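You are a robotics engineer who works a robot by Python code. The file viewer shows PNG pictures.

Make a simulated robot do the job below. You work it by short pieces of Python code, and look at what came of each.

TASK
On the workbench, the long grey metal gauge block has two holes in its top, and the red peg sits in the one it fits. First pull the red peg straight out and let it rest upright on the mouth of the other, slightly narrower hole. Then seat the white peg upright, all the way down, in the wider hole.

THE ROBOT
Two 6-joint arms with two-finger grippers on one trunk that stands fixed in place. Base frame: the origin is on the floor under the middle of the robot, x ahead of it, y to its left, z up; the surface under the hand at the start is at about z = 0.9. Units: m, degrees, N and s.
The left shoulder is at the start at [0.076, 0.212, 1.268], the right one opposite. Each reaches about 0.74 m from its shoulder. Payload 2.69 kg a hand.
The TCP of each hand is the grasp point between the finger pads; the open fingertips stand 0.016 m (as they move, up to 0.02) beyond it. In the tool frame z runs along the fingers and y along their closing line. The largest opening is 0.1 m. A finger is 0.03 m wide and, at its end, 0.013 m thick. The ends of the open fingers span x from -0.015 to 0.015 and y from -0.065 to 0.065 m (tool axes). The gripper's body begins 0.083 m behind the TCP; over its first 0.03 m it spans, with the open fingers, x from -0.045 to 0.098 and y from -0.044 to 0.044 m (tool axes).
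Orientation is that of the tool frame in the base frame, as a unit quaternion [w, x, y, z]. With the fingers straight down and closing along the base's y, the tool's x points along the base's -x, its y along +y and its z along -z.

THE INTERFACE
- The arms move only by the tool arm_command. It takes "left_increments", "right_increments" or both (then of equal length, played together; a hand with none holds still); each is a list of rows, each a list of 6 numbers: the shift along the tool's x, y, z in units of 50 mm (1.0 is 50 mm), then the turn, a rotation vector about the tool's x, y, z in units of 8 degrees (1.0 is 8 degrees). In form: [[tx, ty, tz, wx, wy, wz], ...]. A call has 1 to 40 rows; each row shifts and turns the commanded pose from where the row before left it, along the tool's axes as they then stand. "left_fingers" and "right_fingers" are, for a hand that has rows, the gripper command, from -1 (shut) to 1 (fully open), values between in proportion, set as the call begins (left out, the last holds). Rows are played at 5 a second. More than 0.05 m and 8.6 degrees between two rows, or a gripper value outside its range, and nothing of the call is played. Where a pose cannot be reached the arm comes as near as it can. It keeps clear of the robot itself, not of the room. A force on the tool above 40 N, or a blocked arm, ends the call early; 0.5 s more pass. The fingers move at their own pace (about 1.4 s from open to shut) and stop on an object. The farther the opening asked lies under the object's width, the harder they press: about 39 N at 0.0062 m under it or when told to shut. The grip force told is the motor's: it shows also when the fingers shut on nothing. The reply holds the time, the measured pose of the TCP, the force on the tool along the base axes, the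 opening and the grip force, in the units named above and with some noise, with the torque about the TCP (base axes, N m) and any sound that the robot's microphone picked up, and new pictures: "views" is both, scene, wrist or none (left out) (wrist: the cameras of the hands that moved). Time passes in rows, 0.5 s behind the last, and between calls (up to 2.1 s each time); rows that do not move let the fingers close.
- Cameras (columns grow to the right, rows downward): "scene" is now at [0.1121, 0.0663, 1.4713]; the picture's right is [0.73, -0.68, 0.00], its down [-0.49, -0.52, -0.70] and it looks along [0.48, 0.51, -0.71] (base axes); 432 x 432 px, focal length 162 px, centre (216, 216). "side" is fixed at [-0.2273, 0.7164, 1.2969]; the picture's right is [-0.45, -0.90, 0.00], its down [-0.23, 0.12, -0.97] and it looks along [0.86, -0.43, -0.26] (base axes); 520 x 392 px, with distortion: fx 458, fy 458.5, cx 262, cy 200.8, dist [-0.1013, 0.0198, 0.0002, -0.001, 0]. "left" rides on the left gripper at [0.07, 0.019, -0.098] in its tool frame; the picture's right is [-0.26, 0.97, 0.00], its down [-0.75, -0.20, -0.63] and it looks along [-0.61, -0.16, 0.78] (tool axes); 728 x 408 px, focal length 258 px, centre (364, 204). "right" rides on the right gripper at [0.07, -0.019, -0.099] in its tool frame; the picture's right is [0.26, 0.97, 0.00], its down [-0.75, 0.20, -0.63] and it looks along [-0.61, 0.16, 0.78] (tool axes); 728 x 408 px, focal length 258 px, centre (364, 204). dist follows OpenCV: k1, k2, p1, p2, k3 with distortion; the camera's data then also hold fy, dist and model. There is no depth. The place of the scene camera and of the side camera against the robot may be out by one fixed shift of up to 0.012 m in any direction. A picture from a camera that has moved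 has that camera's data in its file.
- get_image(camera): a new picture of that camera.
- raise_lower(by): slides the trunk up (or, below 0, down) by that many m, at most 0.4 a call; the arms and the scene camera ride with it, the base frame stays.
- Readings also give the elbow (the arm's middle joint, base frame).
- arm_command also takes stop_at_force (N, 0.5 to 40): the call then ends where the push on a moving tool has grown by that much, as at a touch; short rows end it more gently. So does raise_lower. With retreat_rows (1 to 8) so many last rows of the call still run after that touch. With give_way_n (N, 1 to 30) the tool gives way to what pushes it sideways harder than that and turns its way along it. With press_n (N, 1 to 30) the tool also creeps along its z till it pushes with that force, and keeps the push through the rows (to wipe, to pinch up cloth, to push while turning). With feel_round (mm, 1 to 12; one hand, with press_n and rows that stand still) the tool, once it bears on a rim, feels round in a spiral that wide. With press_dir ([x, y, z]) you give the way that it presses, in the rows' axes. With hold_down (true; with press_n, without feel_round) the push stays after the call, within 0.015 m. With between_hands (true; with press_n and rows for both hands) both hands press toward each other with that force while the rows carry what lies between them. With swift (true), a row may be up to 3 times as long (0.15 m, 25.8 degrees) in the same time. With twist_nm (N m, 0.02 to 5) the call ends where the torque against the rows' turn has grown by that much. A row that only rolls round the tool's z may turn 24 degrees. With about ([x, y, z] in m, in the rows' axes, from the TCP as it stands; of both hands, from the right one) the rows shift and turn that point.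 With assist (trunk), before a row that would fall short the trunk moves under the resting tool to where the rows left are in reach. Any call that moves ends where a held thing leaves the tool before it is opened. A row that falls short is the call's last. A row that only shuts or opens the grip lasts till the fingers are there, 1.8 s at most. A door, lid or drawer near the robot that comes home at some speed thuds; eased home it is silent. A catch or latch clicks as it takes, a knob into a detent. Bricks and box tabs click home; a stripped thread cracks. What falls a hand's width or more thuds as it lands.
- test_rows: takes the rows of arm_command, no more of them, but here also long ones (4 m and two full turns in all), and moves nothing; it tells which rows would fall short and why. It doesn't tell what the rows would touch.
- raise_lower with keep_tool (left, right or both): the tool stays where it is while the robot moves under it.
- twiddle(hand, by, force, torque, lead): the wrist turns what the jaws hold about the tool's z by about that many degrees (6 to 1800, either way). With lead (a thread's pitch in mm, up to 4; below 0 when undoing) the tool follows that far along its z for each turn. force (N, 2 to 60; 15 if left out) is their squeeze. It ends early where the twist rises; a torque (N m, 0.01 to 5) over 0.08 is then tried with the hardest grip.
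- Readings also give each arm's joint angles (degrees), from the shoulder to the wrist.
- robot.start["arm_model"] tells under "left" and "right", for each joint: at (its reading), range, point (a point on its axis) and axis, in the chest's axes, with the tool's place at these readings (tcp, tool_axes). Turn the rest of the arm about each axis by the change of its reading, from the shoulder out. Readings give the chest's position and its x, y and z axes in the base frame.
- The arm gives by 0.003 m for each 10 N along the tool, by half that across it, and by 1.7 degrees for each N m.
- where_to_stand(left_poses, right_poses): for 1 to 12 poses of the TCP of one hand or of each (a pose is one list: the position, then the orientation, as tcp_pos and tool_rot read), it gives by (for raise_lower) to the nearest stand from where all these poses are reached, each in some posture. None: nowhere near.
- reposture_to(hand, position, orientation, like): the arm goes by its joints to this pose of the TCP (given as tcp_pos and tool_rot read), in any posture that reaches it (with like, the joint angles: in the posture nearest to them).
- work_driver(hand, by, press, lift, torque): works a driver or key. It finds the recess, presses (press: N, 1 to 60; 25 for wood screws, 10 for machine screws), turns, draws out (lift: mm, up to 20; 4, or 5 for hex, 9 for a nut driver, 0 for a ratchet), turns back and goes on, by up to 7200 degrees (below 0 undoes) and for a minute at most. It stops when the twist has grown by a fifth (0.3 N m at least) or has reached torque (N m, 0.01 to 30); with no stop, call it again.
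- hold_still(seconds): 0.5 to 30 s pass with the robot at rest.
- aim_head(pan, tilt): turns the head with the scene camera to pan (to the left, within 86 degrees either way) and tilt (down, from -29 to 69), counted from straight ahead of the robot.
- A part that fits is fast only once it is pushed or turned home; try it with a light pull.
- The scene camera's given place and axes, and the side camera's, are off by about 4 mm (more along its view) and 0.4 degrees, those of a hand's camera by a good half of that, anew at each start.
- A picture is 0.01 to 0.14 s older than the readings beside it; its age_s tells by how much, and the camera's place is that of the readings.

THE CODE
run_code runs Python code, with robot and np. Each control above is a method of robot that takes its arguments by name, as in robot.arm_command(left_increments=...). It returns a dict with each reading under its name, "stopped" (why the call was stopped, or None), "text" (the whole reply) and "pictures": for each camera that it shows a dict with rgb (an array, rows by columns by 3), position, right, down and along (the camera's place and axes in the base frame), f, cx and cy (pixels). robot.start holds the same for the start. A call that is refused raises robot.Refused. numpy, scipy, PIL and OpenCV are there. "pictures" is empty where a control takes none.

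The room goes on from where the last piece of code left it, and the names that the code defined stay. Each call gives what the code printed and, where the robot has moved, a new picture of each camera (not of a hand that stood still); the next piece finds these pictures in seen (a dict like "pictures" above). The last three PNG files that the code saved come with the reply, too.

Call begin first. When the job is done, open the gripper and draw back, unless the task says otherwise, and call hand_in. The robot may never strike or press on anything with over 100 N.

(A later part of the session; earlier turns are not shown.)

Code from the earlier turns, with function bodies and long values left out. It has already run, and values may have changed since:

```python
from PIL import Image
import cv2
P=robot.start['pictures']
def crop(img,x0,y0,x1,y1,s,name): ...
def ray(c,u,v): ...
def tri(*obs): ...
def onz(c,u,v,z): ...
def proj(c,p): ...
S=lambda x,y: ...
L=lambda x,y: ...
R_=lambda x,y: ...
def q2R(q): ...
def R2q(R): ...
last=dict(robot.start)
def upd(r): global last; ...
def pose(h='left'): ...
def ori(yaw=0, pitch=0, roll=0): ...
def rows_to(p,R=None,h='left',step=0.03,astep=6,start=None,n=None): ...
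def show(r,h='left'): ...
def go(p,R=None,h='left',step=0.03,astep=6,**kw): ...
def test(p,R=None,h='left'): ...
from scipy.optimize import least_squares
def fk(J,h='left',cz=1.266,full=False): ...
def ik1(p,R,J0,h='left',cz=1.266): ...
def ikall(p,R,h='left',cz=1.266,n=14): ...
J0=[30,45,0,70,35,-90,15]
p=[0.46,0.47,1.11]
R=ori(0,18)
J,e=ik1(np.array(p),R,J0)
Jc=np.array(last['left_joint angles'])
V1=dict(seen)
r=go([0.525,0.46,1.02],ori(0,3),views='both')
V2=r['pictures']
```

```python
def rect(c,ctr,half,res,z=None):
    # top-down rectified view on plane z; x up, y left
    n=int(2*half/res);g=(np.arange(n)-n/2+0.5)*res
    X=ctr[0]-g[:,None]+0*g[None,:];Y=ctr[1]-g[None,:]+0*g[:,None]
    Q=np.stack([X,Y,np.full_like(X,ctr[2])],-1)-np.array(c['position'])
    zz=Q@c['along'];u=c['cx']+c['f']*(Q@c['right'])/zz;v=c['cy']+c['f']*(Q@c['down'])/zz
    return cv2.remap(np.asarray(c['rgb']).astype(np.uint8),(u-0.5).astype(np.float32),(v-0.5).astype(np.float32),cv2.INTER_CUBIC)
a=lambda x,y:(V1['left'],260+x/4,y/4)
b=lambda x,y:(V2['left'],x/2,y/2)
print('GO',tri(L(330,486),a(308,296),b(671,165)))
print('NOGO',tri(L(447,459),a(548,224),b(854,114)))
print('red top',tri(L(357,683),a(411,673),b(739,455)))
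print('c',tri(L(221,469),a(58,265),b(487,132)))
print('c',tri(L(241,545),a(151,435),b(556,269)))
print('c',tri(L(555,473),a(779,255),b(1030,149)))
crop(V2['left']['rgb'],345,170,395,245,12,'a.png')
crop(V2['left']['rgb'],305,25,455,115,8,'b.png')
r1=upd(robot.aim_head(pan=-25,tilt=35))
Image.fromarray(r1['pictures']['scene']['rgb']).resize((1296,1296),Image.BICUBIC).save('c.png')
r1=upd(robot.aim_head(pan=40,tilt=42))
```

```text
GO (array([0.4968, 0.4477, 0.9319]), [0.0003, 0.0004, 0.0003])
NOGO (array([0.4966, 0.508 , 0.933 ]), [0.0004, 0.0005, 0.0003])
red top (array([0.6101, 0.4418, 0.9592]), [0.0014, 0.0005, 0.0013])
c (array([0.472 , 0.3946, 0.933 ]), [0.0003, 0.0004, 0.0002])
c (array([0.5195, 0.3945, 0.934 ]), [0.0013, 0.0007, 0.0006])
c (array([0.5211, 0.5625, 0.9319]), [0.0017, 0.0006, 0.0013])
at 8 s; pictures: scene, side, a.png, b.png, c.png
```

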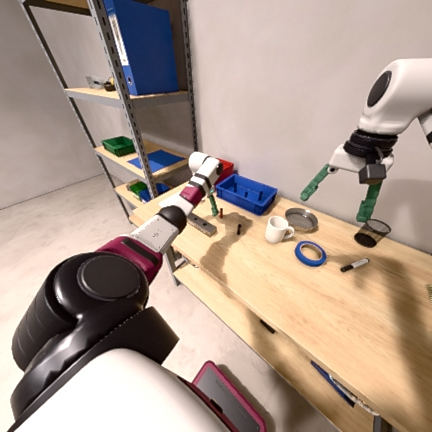

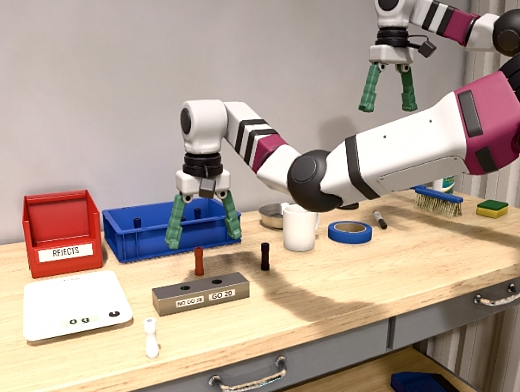

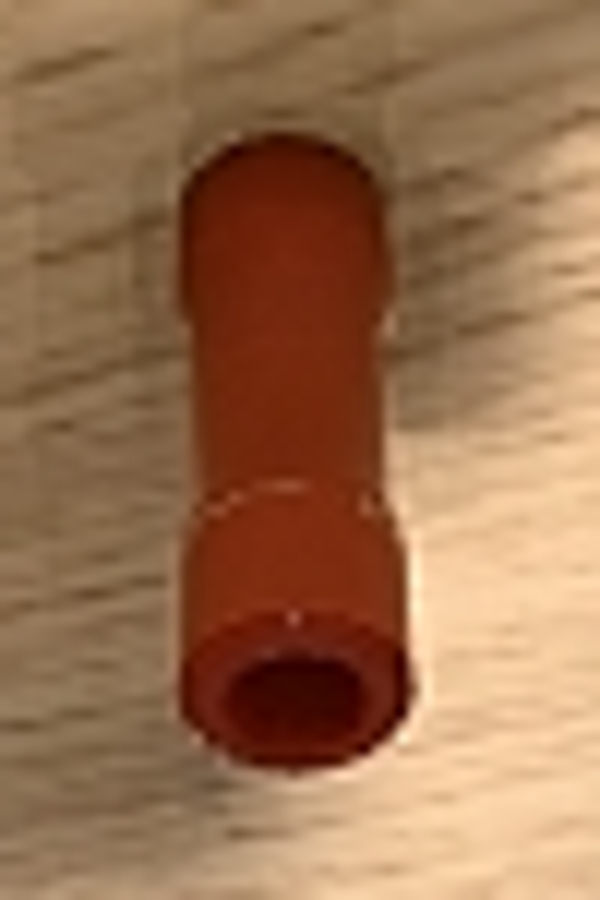

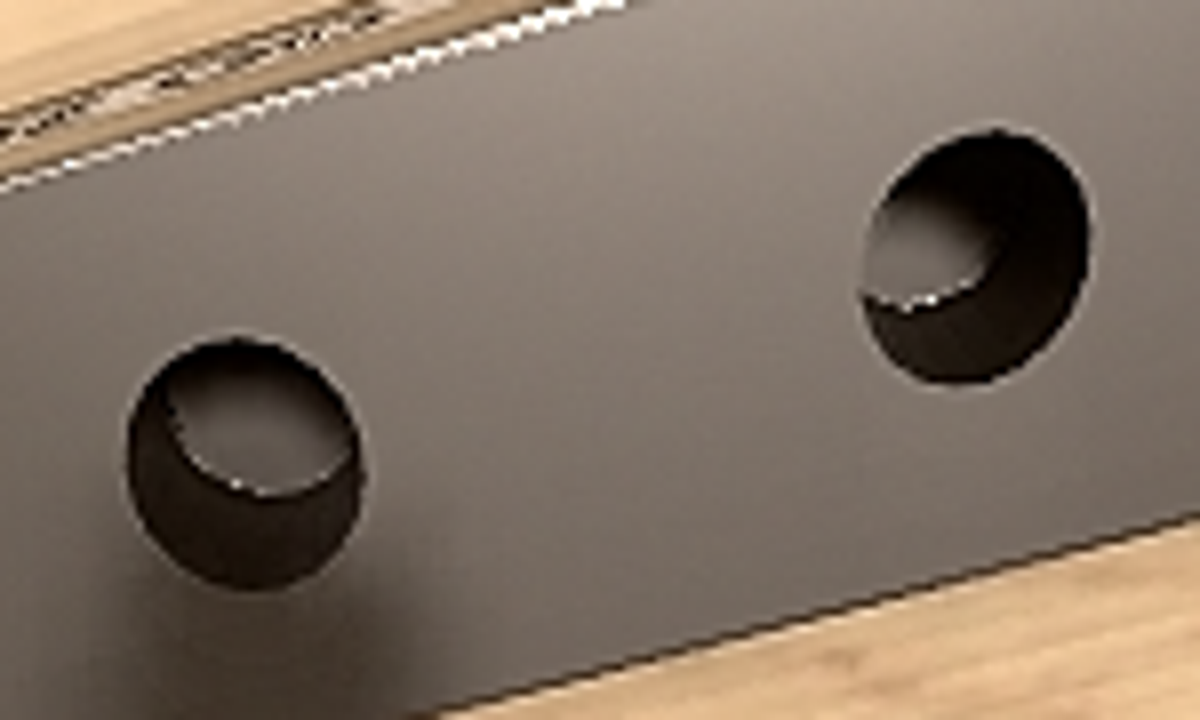

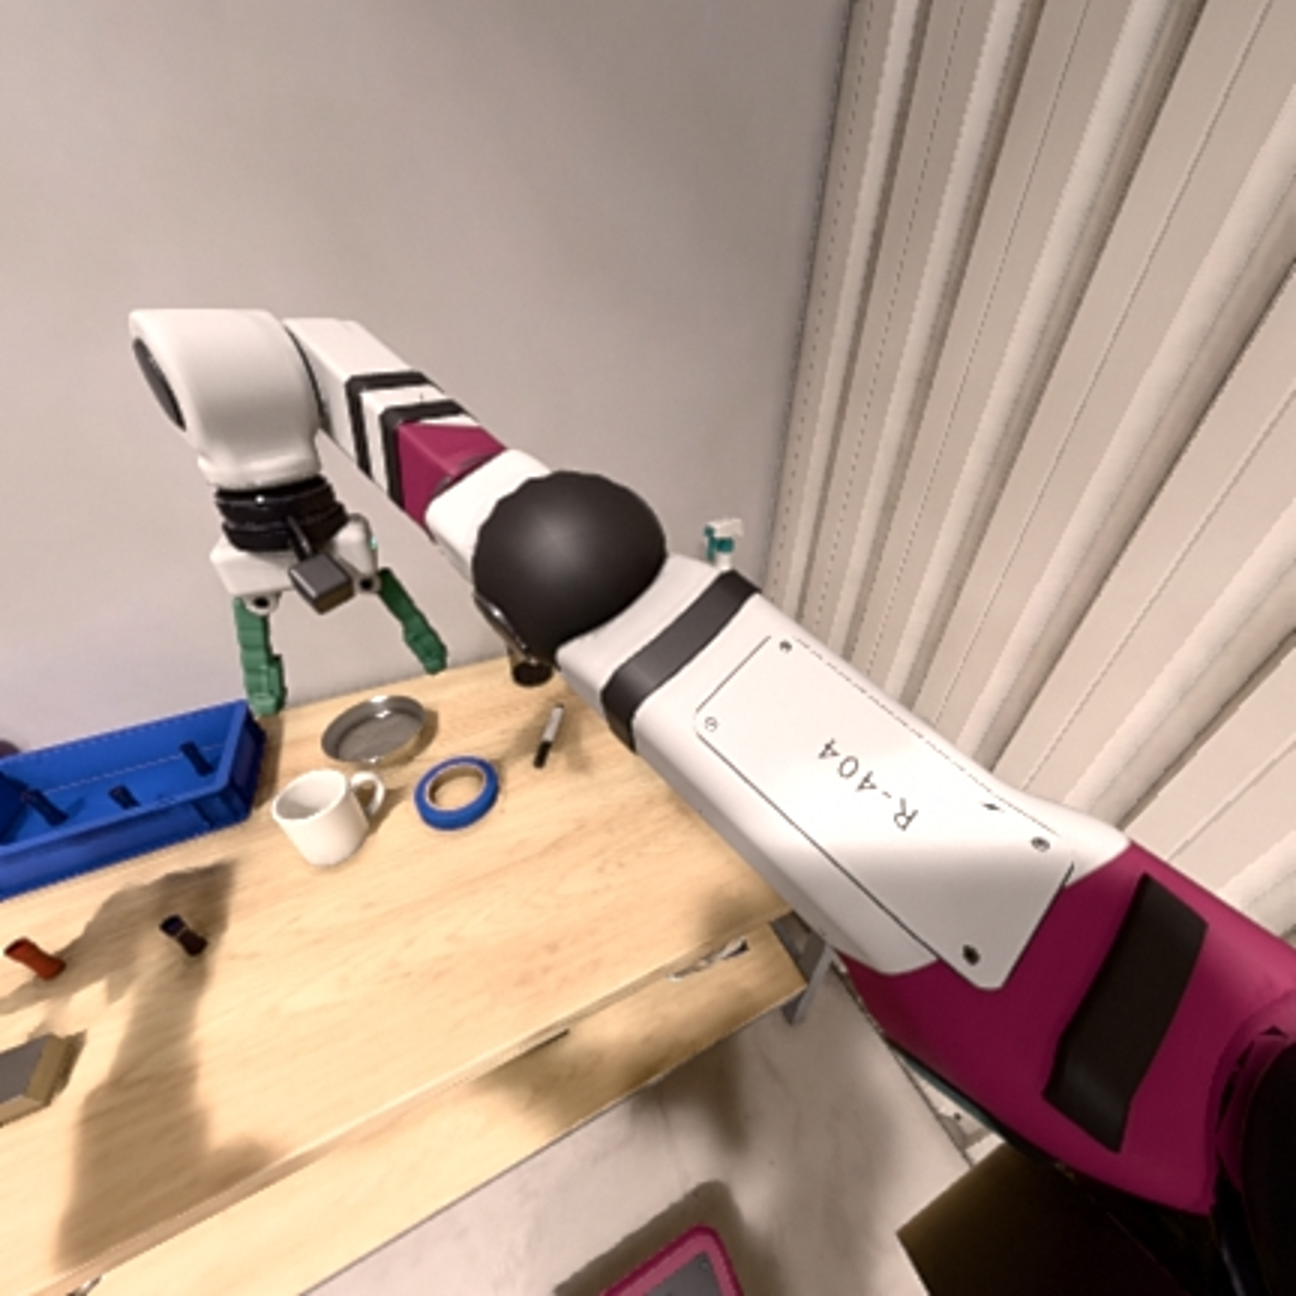

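```python
from scipy.ndimage import map_coordinates
def edge_pts(c,ctr,r0,r1,n=72,chan=None,sign=1):
    img=np.asarray(c['rgb']).astype(float);g=img.mean(2) if chan is None else chan(img)
    out=[];rr=np.arange(r0,r1,0.00005)
    for t in np.linspace(0,2*np.pi,n,endpoint=False):
        Q=np.array(ctr)+rr[:,None]*np.array([np.cos(t),np.sin(t),0])
        q=Q-np.array(c['position']);z=q@c['along'];u=c['cx']+c['f']*(q@c['right'])/z;v=c['cy']+c['f']*(q@c['down'])/z
        s=map_coordinates(g,[v-0.5,u-0.5],order=3);d=sign*np.gradient(s);k=d.argmax()
        out.append((*Q[k][:2],d[k]))
    return np.array(out)
def fitc(E):
    E=E[E[:,2]>0.4*np.median(E[:,2])]
    s=least_squares(lambda x:np.hypot(E[:,0]-x[0],E[:,1]-x[1])-x[2],[E[:,0].mean(),E[:,1].mean(),0.009],loss='soft_l1',f_scale=0.0002)
    return s.x,np.median(np.abs(s.fun))
for nm,V in [('V1',V1),('V2',V2)]:
    for hn,ctr in [('GO',[0.4968,0.4477,0.9325]),('NOGO',[0.4966,0.508,0.9325])]:
        x,e=fitc(edge_pts(V['left'],ctr,0.007,0.013));print(nm,hn,x[:2],'dia',round(2000*x[2],2),round(e*1000,2))
c=V2['left']
for p_,w in [([0.6101,0.4418,0.957],232/12),([0.6101,0.4418,0.905],212/12)]:
    d=(np.array(p_)-c['position'])@c['along'];print('red dia',w*d/c['f']*1000,proj(c,p_))
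c=V1['left']
for p_,w in [([0.6101,0.4418,0.957],53/4),([0.6101,0.4418,0.905],51/4)]:
    d=(np.array(p_)-c['position'])@c['along'];print('red dia',w*d/c['f']*1000,proj(c,p_))
crop(P['side']['rgb'],135,235,285,365,8,'a.png')
crop(P['left']['rgb'],455,40,505,85,16,'b.png')
```

```text
V1 GO [0.4975 0.4476] dia 19.72 0.06
V1 NOGO [0.4976 0.5076] dia 17.63 0.09
V2 GO [0.4973 0.4479] dia 19.85 0.05
V2 NOGO [0.4974 0.5082] dia 17.81 0.05
red dia 17.118628006206354 [368.728 224.467]
red dia 18.28235822342901 [367.6937 187.76  ]
red dia 17.153319967028704 [362.2803 167.2106]
red dia 17.932066378975946 [359.3594 139.5191]
at 8 s; pictures: a.png, b.png
```

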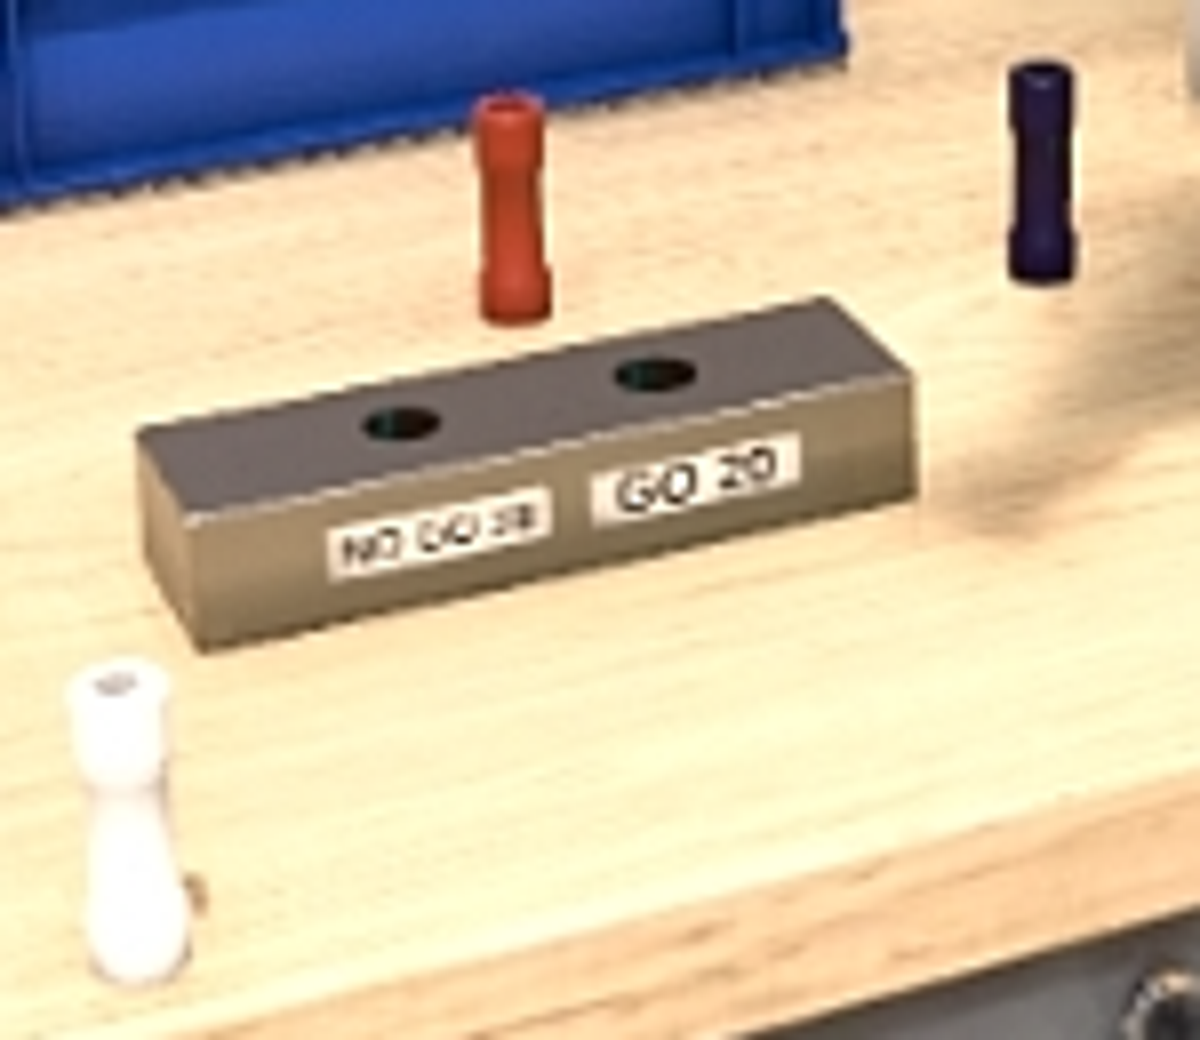

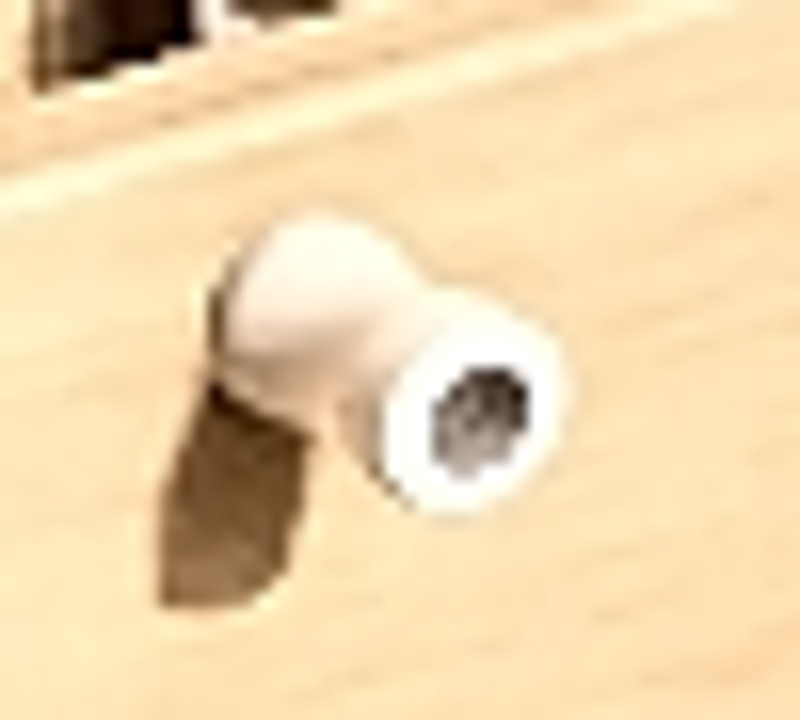

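```python
R30=ori(0,28)
test([0.575,0.442,1.01],R30)
r=go([0.575,0.442,1.01],R30,left_fingers=-0.5,views='both')
r=upd(robot.arm_command(left_increments=[[0]*6]*3,views='both'));show(r)
V3=r['pictures']
crop(V3['left']['rgb'],250,80,480,330,4,'a.png')
crop(V3['side']['rgb'],130,130,290,320,5,'b.png')
```

```text
every row is in reach
t 9.0 stop None p [0.5755, 0.443, 1.0108] q [0.24, 0.001, 0.971, 0.001] F [0.0, 0.4, -0.1] T [0.0, -0.04, 0.0] gap 0.0253 gf 0.1 J [34.7, 40.5, 0.0, 78.8, 38.3, -86.8, 2.6] chest [0.0009, 0.0012, 1.2663]
t 9.7 stop None p [0.5757, 0.4432, 1.0107] q [0.24, 0.001, 0.971, 0.0] F [0.2, -0.4, -1.0] T [-0.01, 0.02, -0.02] gap 0.0253 gf 0.1 J [34.8, 40.5, 0.0, 78.7, 38.3, -86.8, 2.5] chest [0.0008, 0.0011, 1.2663]
Traceback (most recent call last):
  File "code10", line 8, in <module>
    crop(V3['side']['rgb'],130,130,290,320,5,'b.png')
         ~~^^^^^^^^
KeyError: 'side'
at 10 s; pictures: scene, left, side, a.png
```

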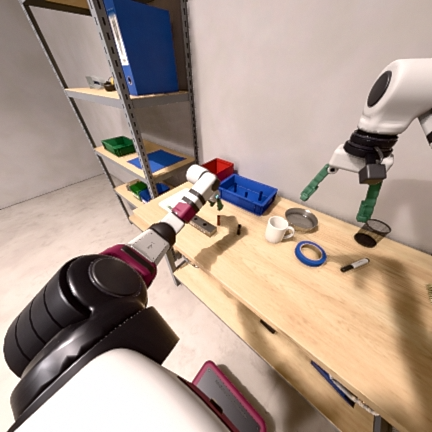

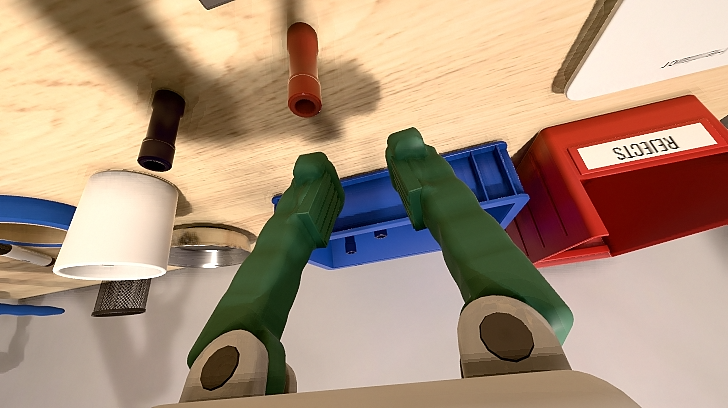

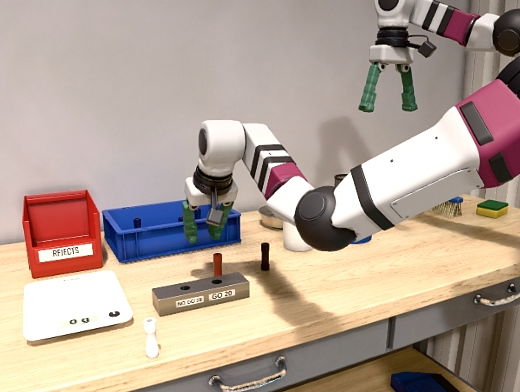

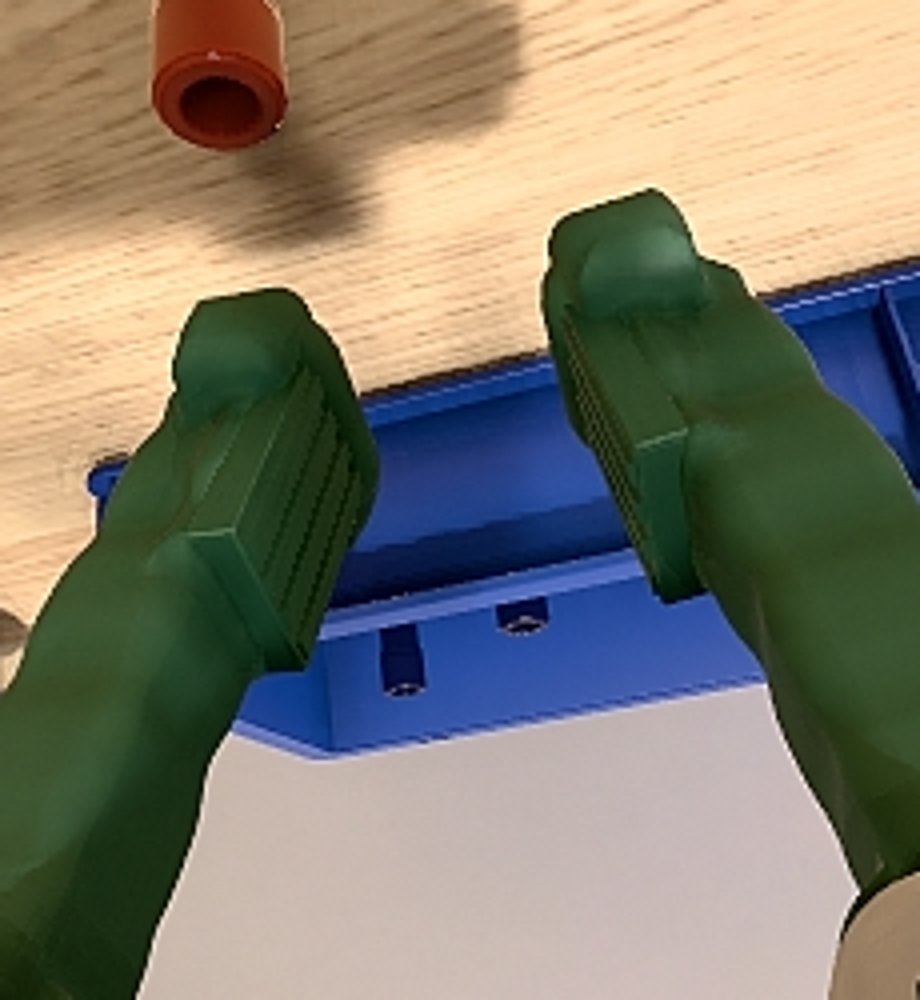

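```python
V3=dict(seen)
print(seen.keys())
c=V3['left'];print({k:v for k,v in c.items() if k!='rgb'})
print('old red expected at',proj(c,[0.6101,0.4418,0.959]),proj(c,[0.6101,0.4418,0.90]))
print('top on z',onz(c,305,105,0.959),'bot',onz(c,302,37,0.903))
print(tri((c,305,105),(V3['side'],217.5,255)))
print('blue', onz(c,154,163,0.959), 'block corner',proj(c,[0.5195,0.3945,0.9325]))
r=upd(robot.hold_still(seconds=1.0));print(r['text'])
s=robot.get_image(camera='side')['pictures']['side'];l=robot.get_image(camera='left')['pictures']['left']
crop(s['rgb'],135,215,295,365,7,'a.png')
crop(l['rgb'],130,0,430,200,4,'b.png')
```

```text
dict_keys(['scene', 'right', 'left', 'side'])
{'position': array([0.4679, 0.4616, 1.0654]), 'right': array([0.2292, 0.9656, 0.1229]), 'down': array([ 0.3683, -0.2028,  0.9073]), 'along': array([ 0.901 , -0.1626, -0.4021]), 'f': 257.8, 'cx': 364.0, 'cy': 204.0, 'age_s': 0.118}
old red expected at [364.5875 144.5576] [355.0688  81.934 ]
top on z [0.5645 0.4198 0.959 ] bot [0.5646 0.4196 0.903 ]
(array([0.5611, 0.421 , 0.9627]), [0.0003, 0.0003])
blue [0.5758 0.3107 0.959 ] block corner [202.8221  -0.6005]
time_s: 10.7
left_tcp_pos: [0.5757, 0.4433, 1.0106]
left_tool_rot: [0.24, 0.001, 0.971, 0.0]
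left_wrist_force: [-0.3, -0.4, -0.4]
left_mean force: [0.33, 0.17, 0.05]
left_torque: [-0.03, 0.01, -0.02]
left_finger_gap: 0.0253
left_finger_force: 0.1
left_joint angles: [34.8, 40.5, 0.0, 78.7, 38.3, -86.8, 2.5]
left_elbow: [0.2502, 0.3793, 1.1139]
right_tcp_pos: [0.5256, 0.0453, 1.2432]
right_tool_rot: [0.001, 0.0, 1.0, 0.0]
right_wrist_force: [0.0, 0.0, -0.3]
right_mean force: [-0.09, 0.03, 0.17]
right_torque: [0.01, -0.02, 0.02]
right_finger_gap: 0.0997
right_finger_force: 0.1
right_joint angles: [110.1, 1.5, 0.0, 9.0, -156.2, 111.9, -154.8]
right_elbow: [0.339, -0.095, 1.3827]
trunk travel left (down, up): [-0.825, 0.115]
chest position: [0.0009, 0.0011, 1.2663]
chest axes: [[1.0, 0.0, -0.0002], [0.0, 1.0, -0.0002], [0.0002, 0.0002, 1.0]]
head pan, tilt: [40.1, 42.1]
at 11 s; pictures: scene, side, a.png, b.png
```

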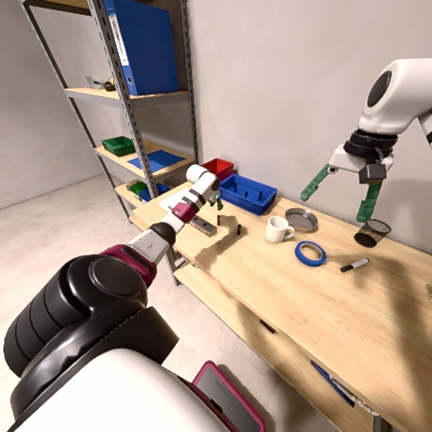

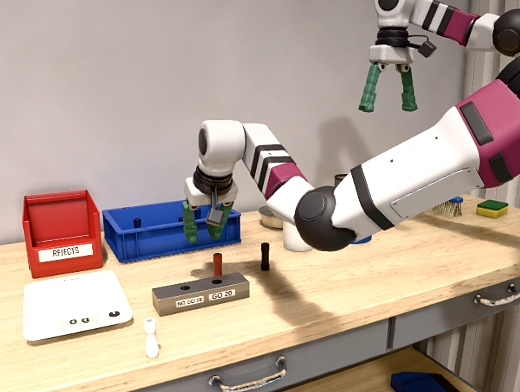

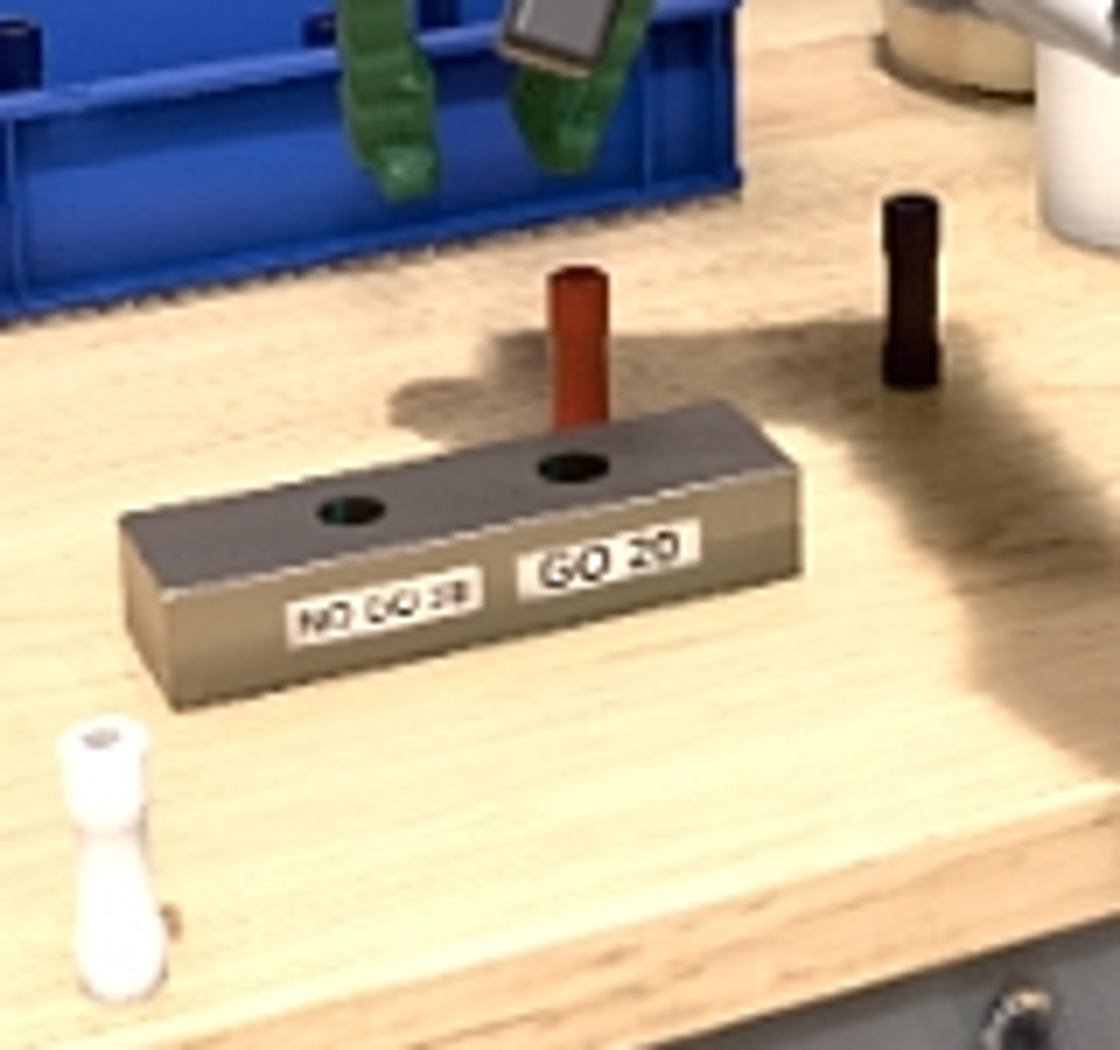

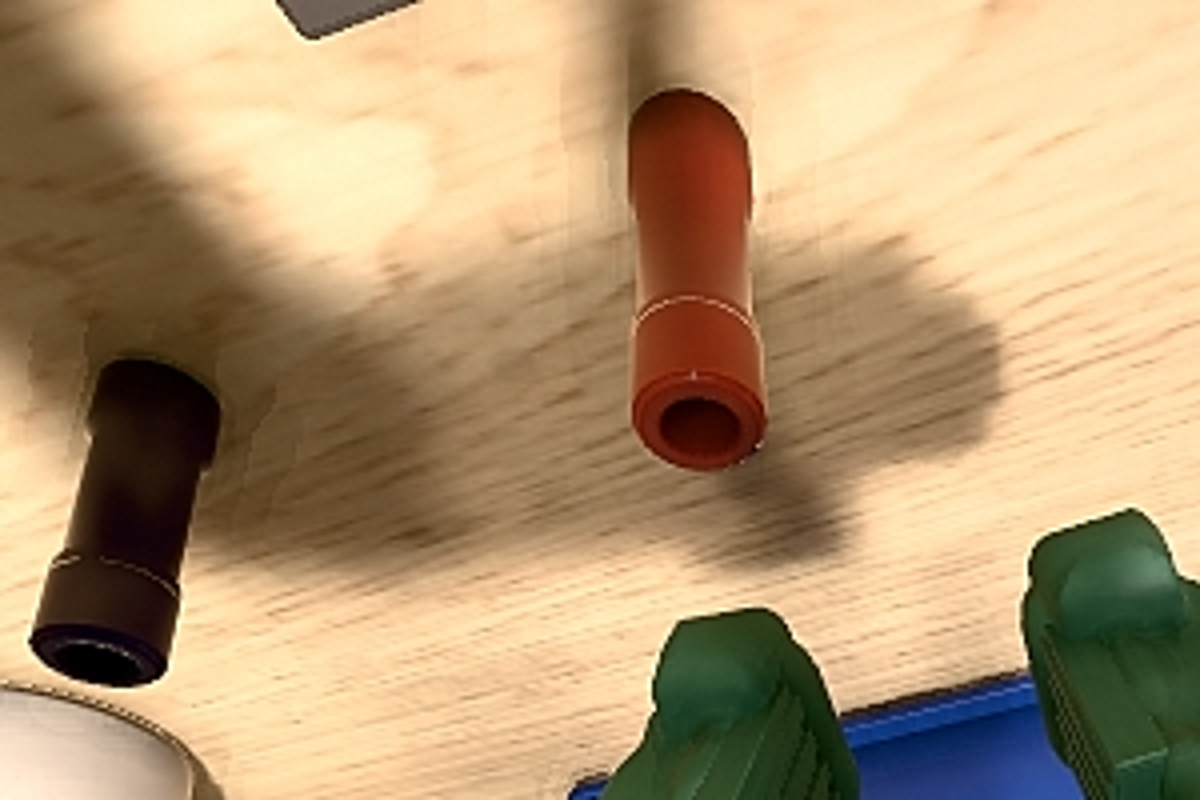

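```python
def totool(c,r=None,h='left'):
    p,R=pose(h) if r is None else (np.array(r[h+'_tcp_pos']),q2R(r[h+'_tool_rot']))
    d=dict(c);d['position']=R.inv().apply(np.array(c['position'])-p)
    for k in ['right','down','along']: d[k]=R.inv().apply(c[k])
    return d
ct=totool(V3['left']);print(ct['position'],ct['along'])
for (x,y) in [(232,530),(305,370),(640,445),(565,315),(303,668),(660,600)]:
    o,d=ray(ct,250+x/4,80+y/4)
    print((x,y),[ (o+d*(xx-o[0])/d[0]) for xx in (0.0125,-0.0125)])
Rg=ori(0,20)
for pp in ([0.564,0.42,0.95],[0.4973,0.508,0.983],[0.4973,0.508,1.03]): print(ik1(np.array(pp),Rg,J0))
r=go([0.55,0.42,0.995],Rg,left_fingers=-0.05,views='both')
r=upd(robot.arm_command(left_increments=[[0]*6]*2,views='wrist'));show(r)
V4=r['pictures']
crop(V4['left']['rgb'],250,50,480,280,4,'a.png')
```

```text
[ 0.0699  0.0181 -0.0987] [-0.6102 -0.161   0.7756]
(232, 530) [array([ 0.0125, -0.0193, -0.0238]), array([-0.0125, -0.0356,  0.0088])]
(305, 370) [array([ 0.0125, -0.015 ,  0.0031]), array([-0.0125, -0.0295,  0.0474])]
(640, 445) [array([ 0.0125,  0.0201, -0.024 ]), array([-0.0125,  0.021 ,  0.0086])]
(565, 315) [array([0.0125, 0.0154, 0.0018]), array([-0.0125,  0.0143,  0.0456])]
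(303, 668) [array([ 0.0125, -0.0097, -0.0435]), array([-0.0125, -0.0218, -0.0194])]
(660, 600) [array([ 0.0125,  0.0189, -0.0433]), array([-0.0125,  0.0192, -0.0192])]
(array([ 34.9437,  33.2183,   0.    ,  71.883 ,  31.6401, -88.1538,   0.3794]), np.float64(2.10514321235977e-13))
(array([ 23.4173,  52.4325,   0.    ,  81.9871,  51.3935, -87.4637,   0.5007]), np.float64(6.835606638528887e-09))
(array([ 25.7313,  57.4244,   0.    ,  85.9334,  56.2119, -92.435 ,   4.0149]), np.float64(4.659568759931404e-12))
t 12.0 stop None p [0.5506, 0.4203, 0.995] q [0.178, 0.001, 0.984, 0.001] F [0.1, 0.5, -0.1] T [0.03, -0.01, 0.02] gap 0.0472 gf 0.0 J [33.5, 37.5, 0.0, 83.1, 36.1, -96.1, 5.3] chest [0.0008, 0.001, 1.2663]
t 12.5 stop None p [0.5505, 0.4206, 0.9948] q [0.178, 0.002, 0.984, 0.001] F [-0.3, -0.4, 0.0] T [-0.02, 0.0, -0.01] gap 0.0472 gf 0.0 J [33.5, 37.5, 0.0, 83.0, 36.1, -96.1, 5.3] chest [0.0009, 0.0012, 1.2663]
at 13 s; pictures: scene, left, side, a.png
```

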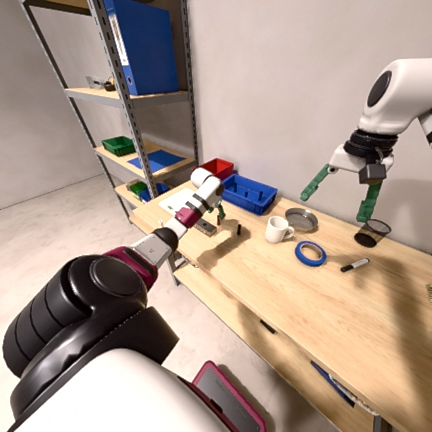

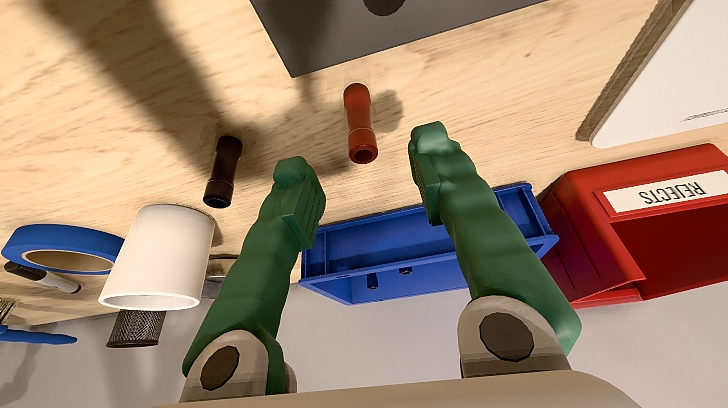

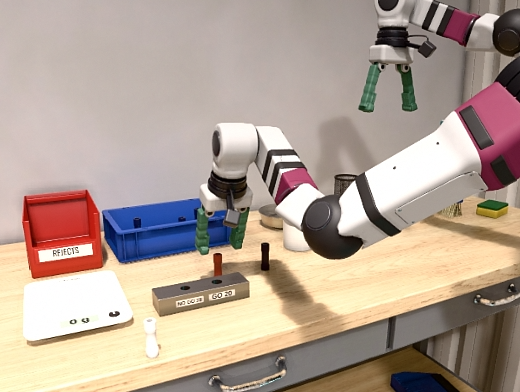

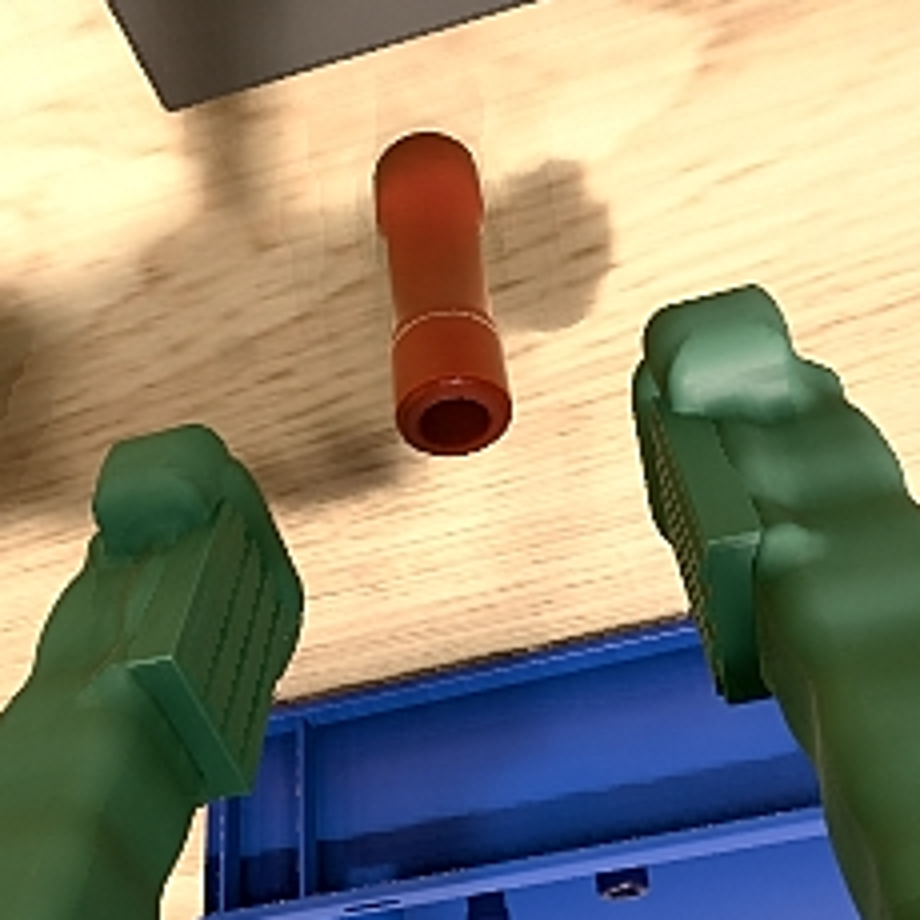

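```python
Rg=ori(0,10)
for pp in ([0.564,0.42,0.95],[0.56,0.42,0.99],[0.56,0.42,1.03],[0.4973,0.508,0.983],[0.4973,0.508,1.03]): print(ik1(np.array(pp),Rg,J0))
test([0.558,0.42,0.992],Rg)
r=go([0.558,0.42,0.992],Rg,step=0.01,astep=3)
r=upd(robot.arm_command(left_increments=[[0]*6]*2,views='wrist'));show(r)
V5=r['pictures']
print(tri((V3['left'],130+700/4,425/4),(V4['left'],250+454/4,50+421/4)))
crop(V5['left']['rgb'],300,80,420,220,8,'a.png')
```

```text
(array([ 44.7055,  31.6022,   0.    ,  56.0368,  28.6664, -93.4006,  -4.245 ]), np.float64(1.7278552149958116e-08))
(array([  45.0013,   34.1895,    0.    ,   63.9555,   31.247 , -101.1896,   -1.3112]), np.float64(5.894515528060173e-12))
(array([  47.6312,   36.4844,    0.    ,   67.4572,   33.4548, -107.164 ,    0.5253]), np.float64(1.581704806532231e-10))
(array([ 33.4495,  48.2941,   0.    ,  69.7956,  45.3581, -98.1841,  -5.2366]), np.float64(3.5696794544120274e-09))
(array([  36.1275,   52.1405,    0.    ,   73.8218,   49.1291, -104.3421,   -2.3368]), np.float64(6.346913859092675e-11))
every row is in reach
t 13.8 stop None p [0.5584, 0.4186, 0.9919] q [0.085, -0.003, 0.996, -0.002] F [0.8, 0.5, 0.4] T [0.01, 0.02, 0.0] gap 0.0472 gf 0.0 J [45.1, 34.3, 0.0, 64.2, 31.4, -101.7, -0.9] chest [0.0012, 0.001, 1.2663]
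t 14.2 stop None p [0.5579, 0.4188, 0.9918] q [0.085, -0.003, 0.996, -0.001] F [0.0, 0.8, 0.1] T [0.0, 0.01, -0.02] gap 0.0472 gf 0.0 J [45.0, 34.3, 0.0, 64.3, 31.3, -101.7, -0.9] chest [0.0009, 0.0011, 1.2663]
(array([0.5649, 0.4198, 0.9589]), [0.0004, 0.0004])
at 14 s; pictures: scene, left, side, a.png
```

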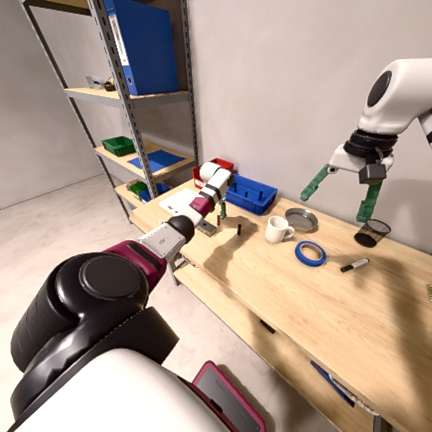

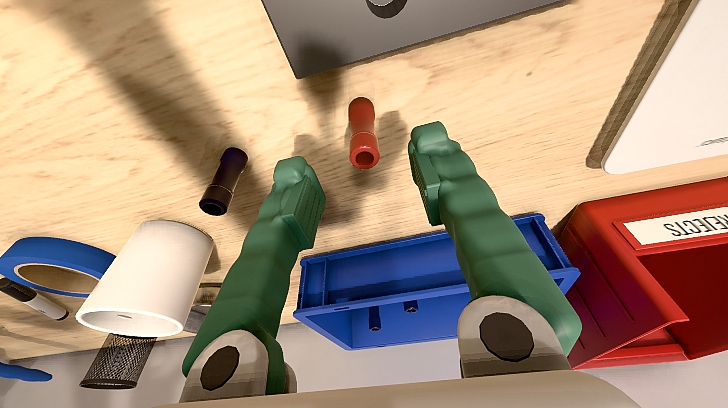

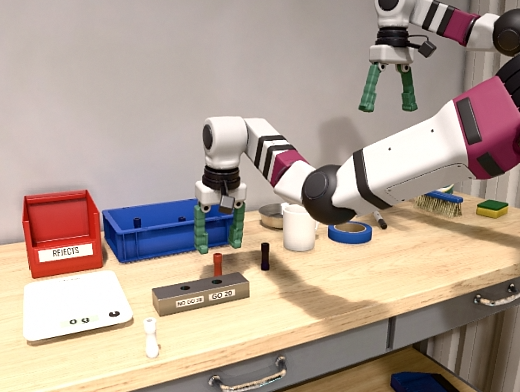

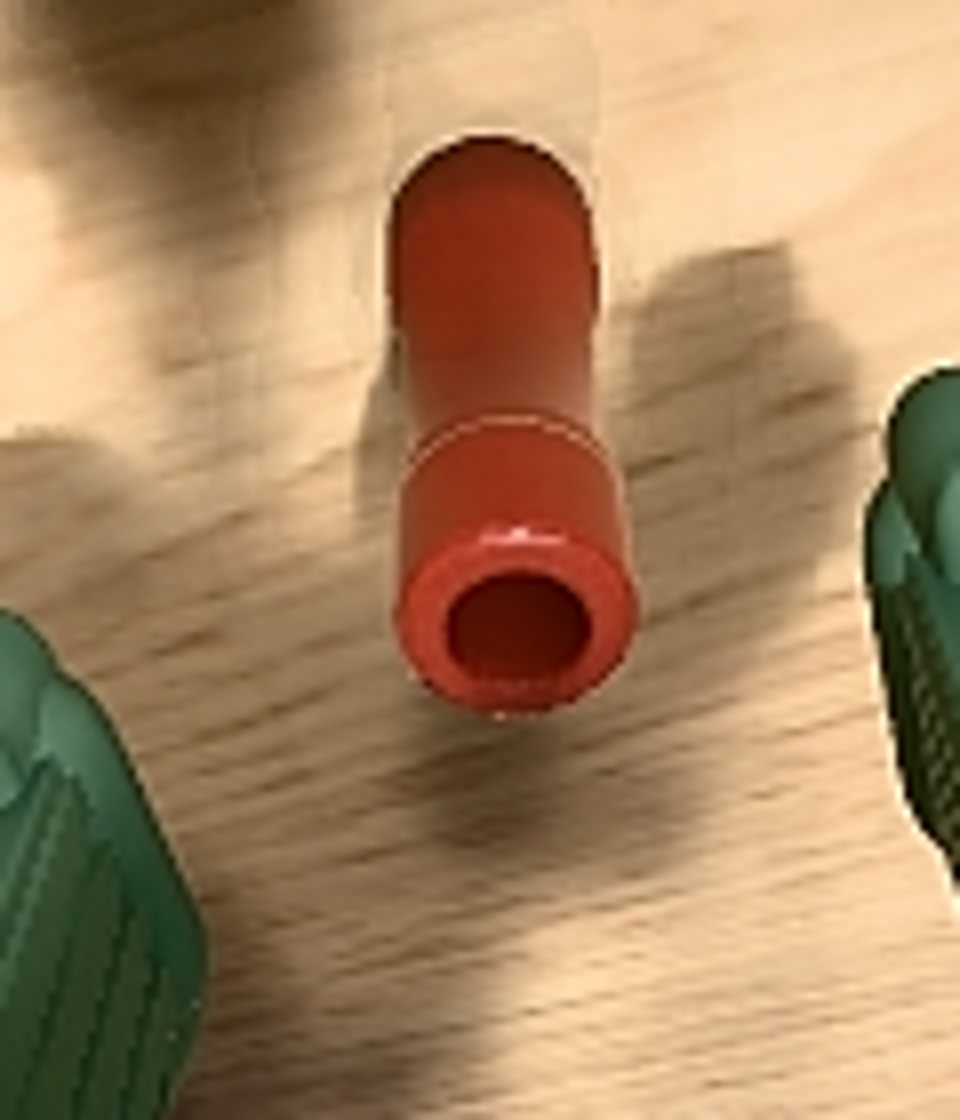

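```python
print(tri((V3['left'],130+700/4,425/4),(V4['left'],250+454/4,50+421/4),(V5['left'],300+518/8,80+626/8)))
r=go([0.5635,0.4200,0.955],Rg,step=0.008,stop_at_force=4)
r=upd(robot.arm_command(left_increments=[[0]*6]*2,views='wrist'));show(r)
V6=r['pictures']
print(onz(V6['left'],375,250,0.959),proj(V6['left'],[0.565,0.42,0.959]))
crop(V6['left']['rgb'],260,100,480,300,5,'a.png')
```

```text
(array([0.5644, 0.42  , 0.9594]), [0.0005, 0.0004, 0.0002])
t 16.2 stop None p [0.5635, 0.4219, 0.9562] q [0.087, 0.002, 0.996, 0.001] F [-0.2, 0.3, 1.0] T [0.02, -0.01, -0.01] gap 0.0472 gf 0.2 J [44.8, 31.9, 0.0, 56.6, 28.8, -94.0, -4.4] chest [0.0008, 0.0012, 1.2663]
t 16.7 stop None p [0.5639, 0.4217, 0.9564] q [0.088, 0.002, 0.996, 0.002] F [0.3, 0.5, 0.1] T [0.01, -0.03, 0.01] gap 0.0472 gf 0.1 J [44.9, 31.9, 0.0, 56.5, 28.8, -94.0, -4.4] chest [0.0009, 0.0011, 1.2663]
[0.609  0.4147 0.959 ] [364.6112 201.3401]
at 17 s; pictures: scene, left, side, a.png
```

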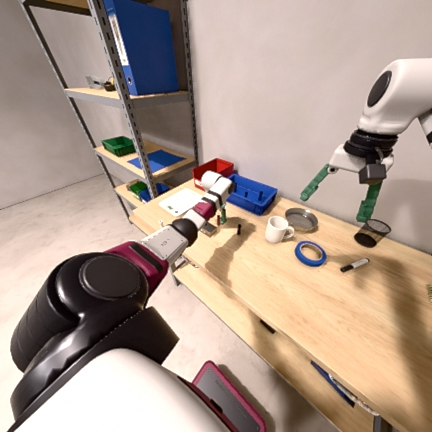

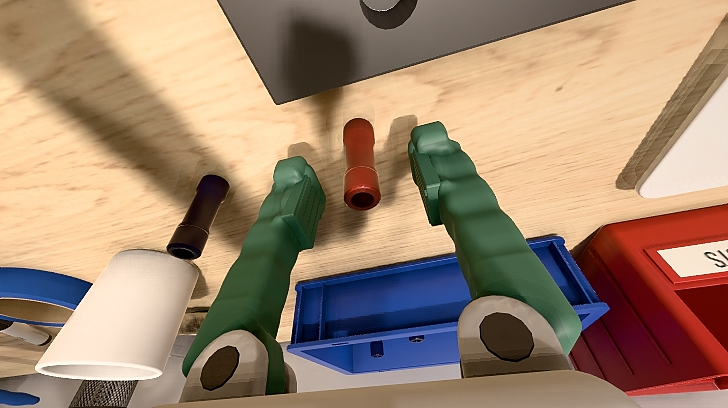

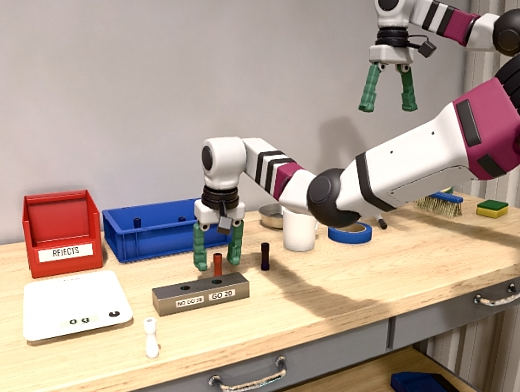

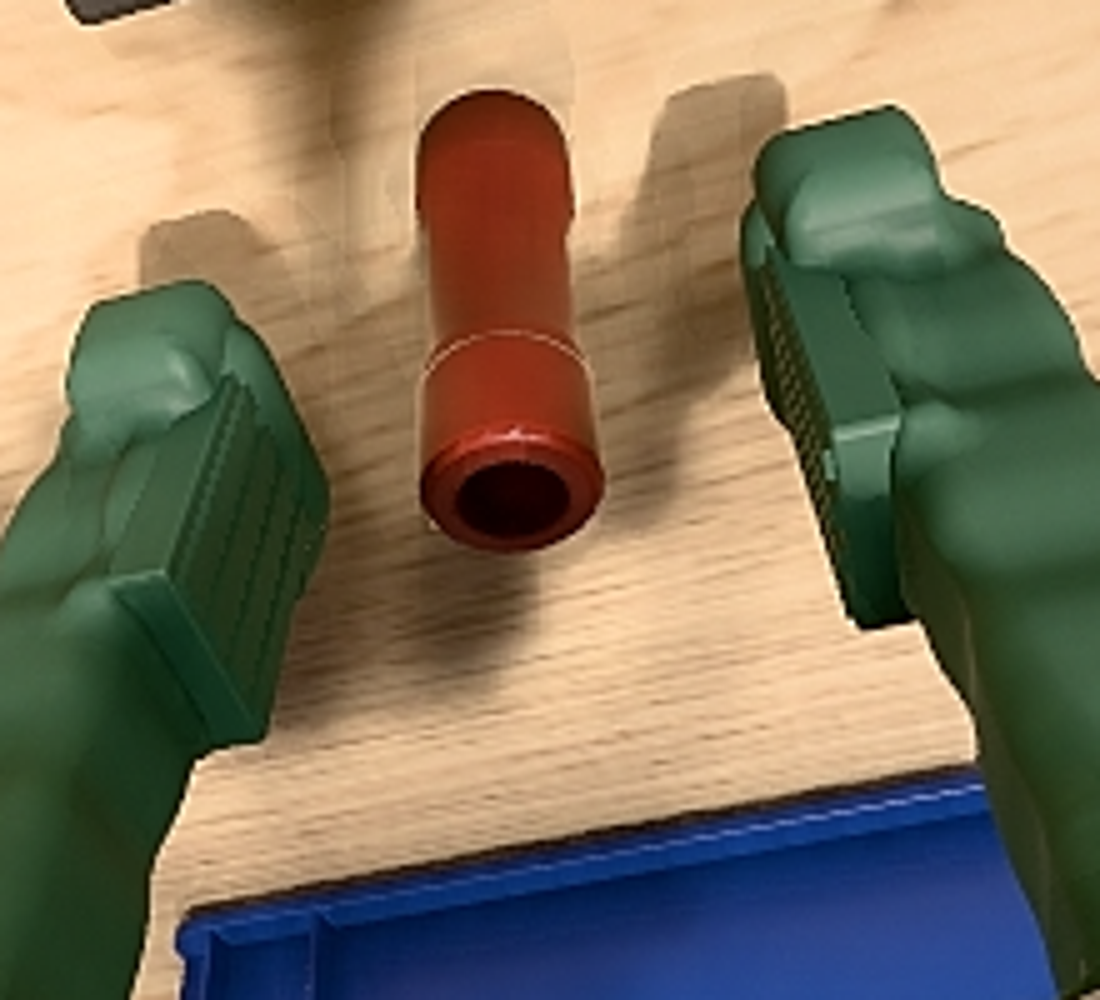

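```python
def nudge(d,h='left',n=2,still=1,**kw):
    p,R=pose(h);row=[float(a) for a in R.inv().apply(np.array(d,float)/n)/0.05]+[0,0,0]
    r=upd(robot.arm_command(**{h+'_increments':[row]*n+[[0]*6]*still},**kw));show(r,h);return r
def fing(gap,n=3,h='left',**kw):
    r=upd(robot.arm_command(**{h+'_increments':[[0]*6]*n,h+'_fingers':float(gap/0.05-1)},**kw));show(r,h);return r
pt=onz(V6['left'],260+512/5,100+497/5,0.9594);print(pt)
r=nudge([0,-0.002,-0.002])
r=fing(0.026,views='wrist');V7=r['pictures']
crop(V7['left']['rgb'],280,100,460,280,6,'a.png')
```

```text
[0.5629 0.4195 0.9594]
t 17.4 stop None p [0.5632, 0.4182, 0.9531] q [0.088, 0.002, 0.996, 0.002] F [0.9, 0.4, -0.7] T [0.01, 0.03, 0.0] gap 0.0472 gf 0.0 J [44.6, 31.7, 0.0, 56.7, 28.6, -93.9, -4.2] chest [0.0009, 0.0011, 1.2663]
t 18.8 stop None p [0.563, 0.418, 0.9531] q [0.088, 0.002, 0.996, 0.002] F [0.0, 0.2, 0.1] T [0.01, 0.01, -0.01] gap 0.0268 gf 0.1 J [44.6, 31.6, 0.0, 56.9, 28.6, -94.0, -4.2] chest [0.0009, 0.0011, 1.2663]
at 19 s; pictures: scene, left, side, a.png
```

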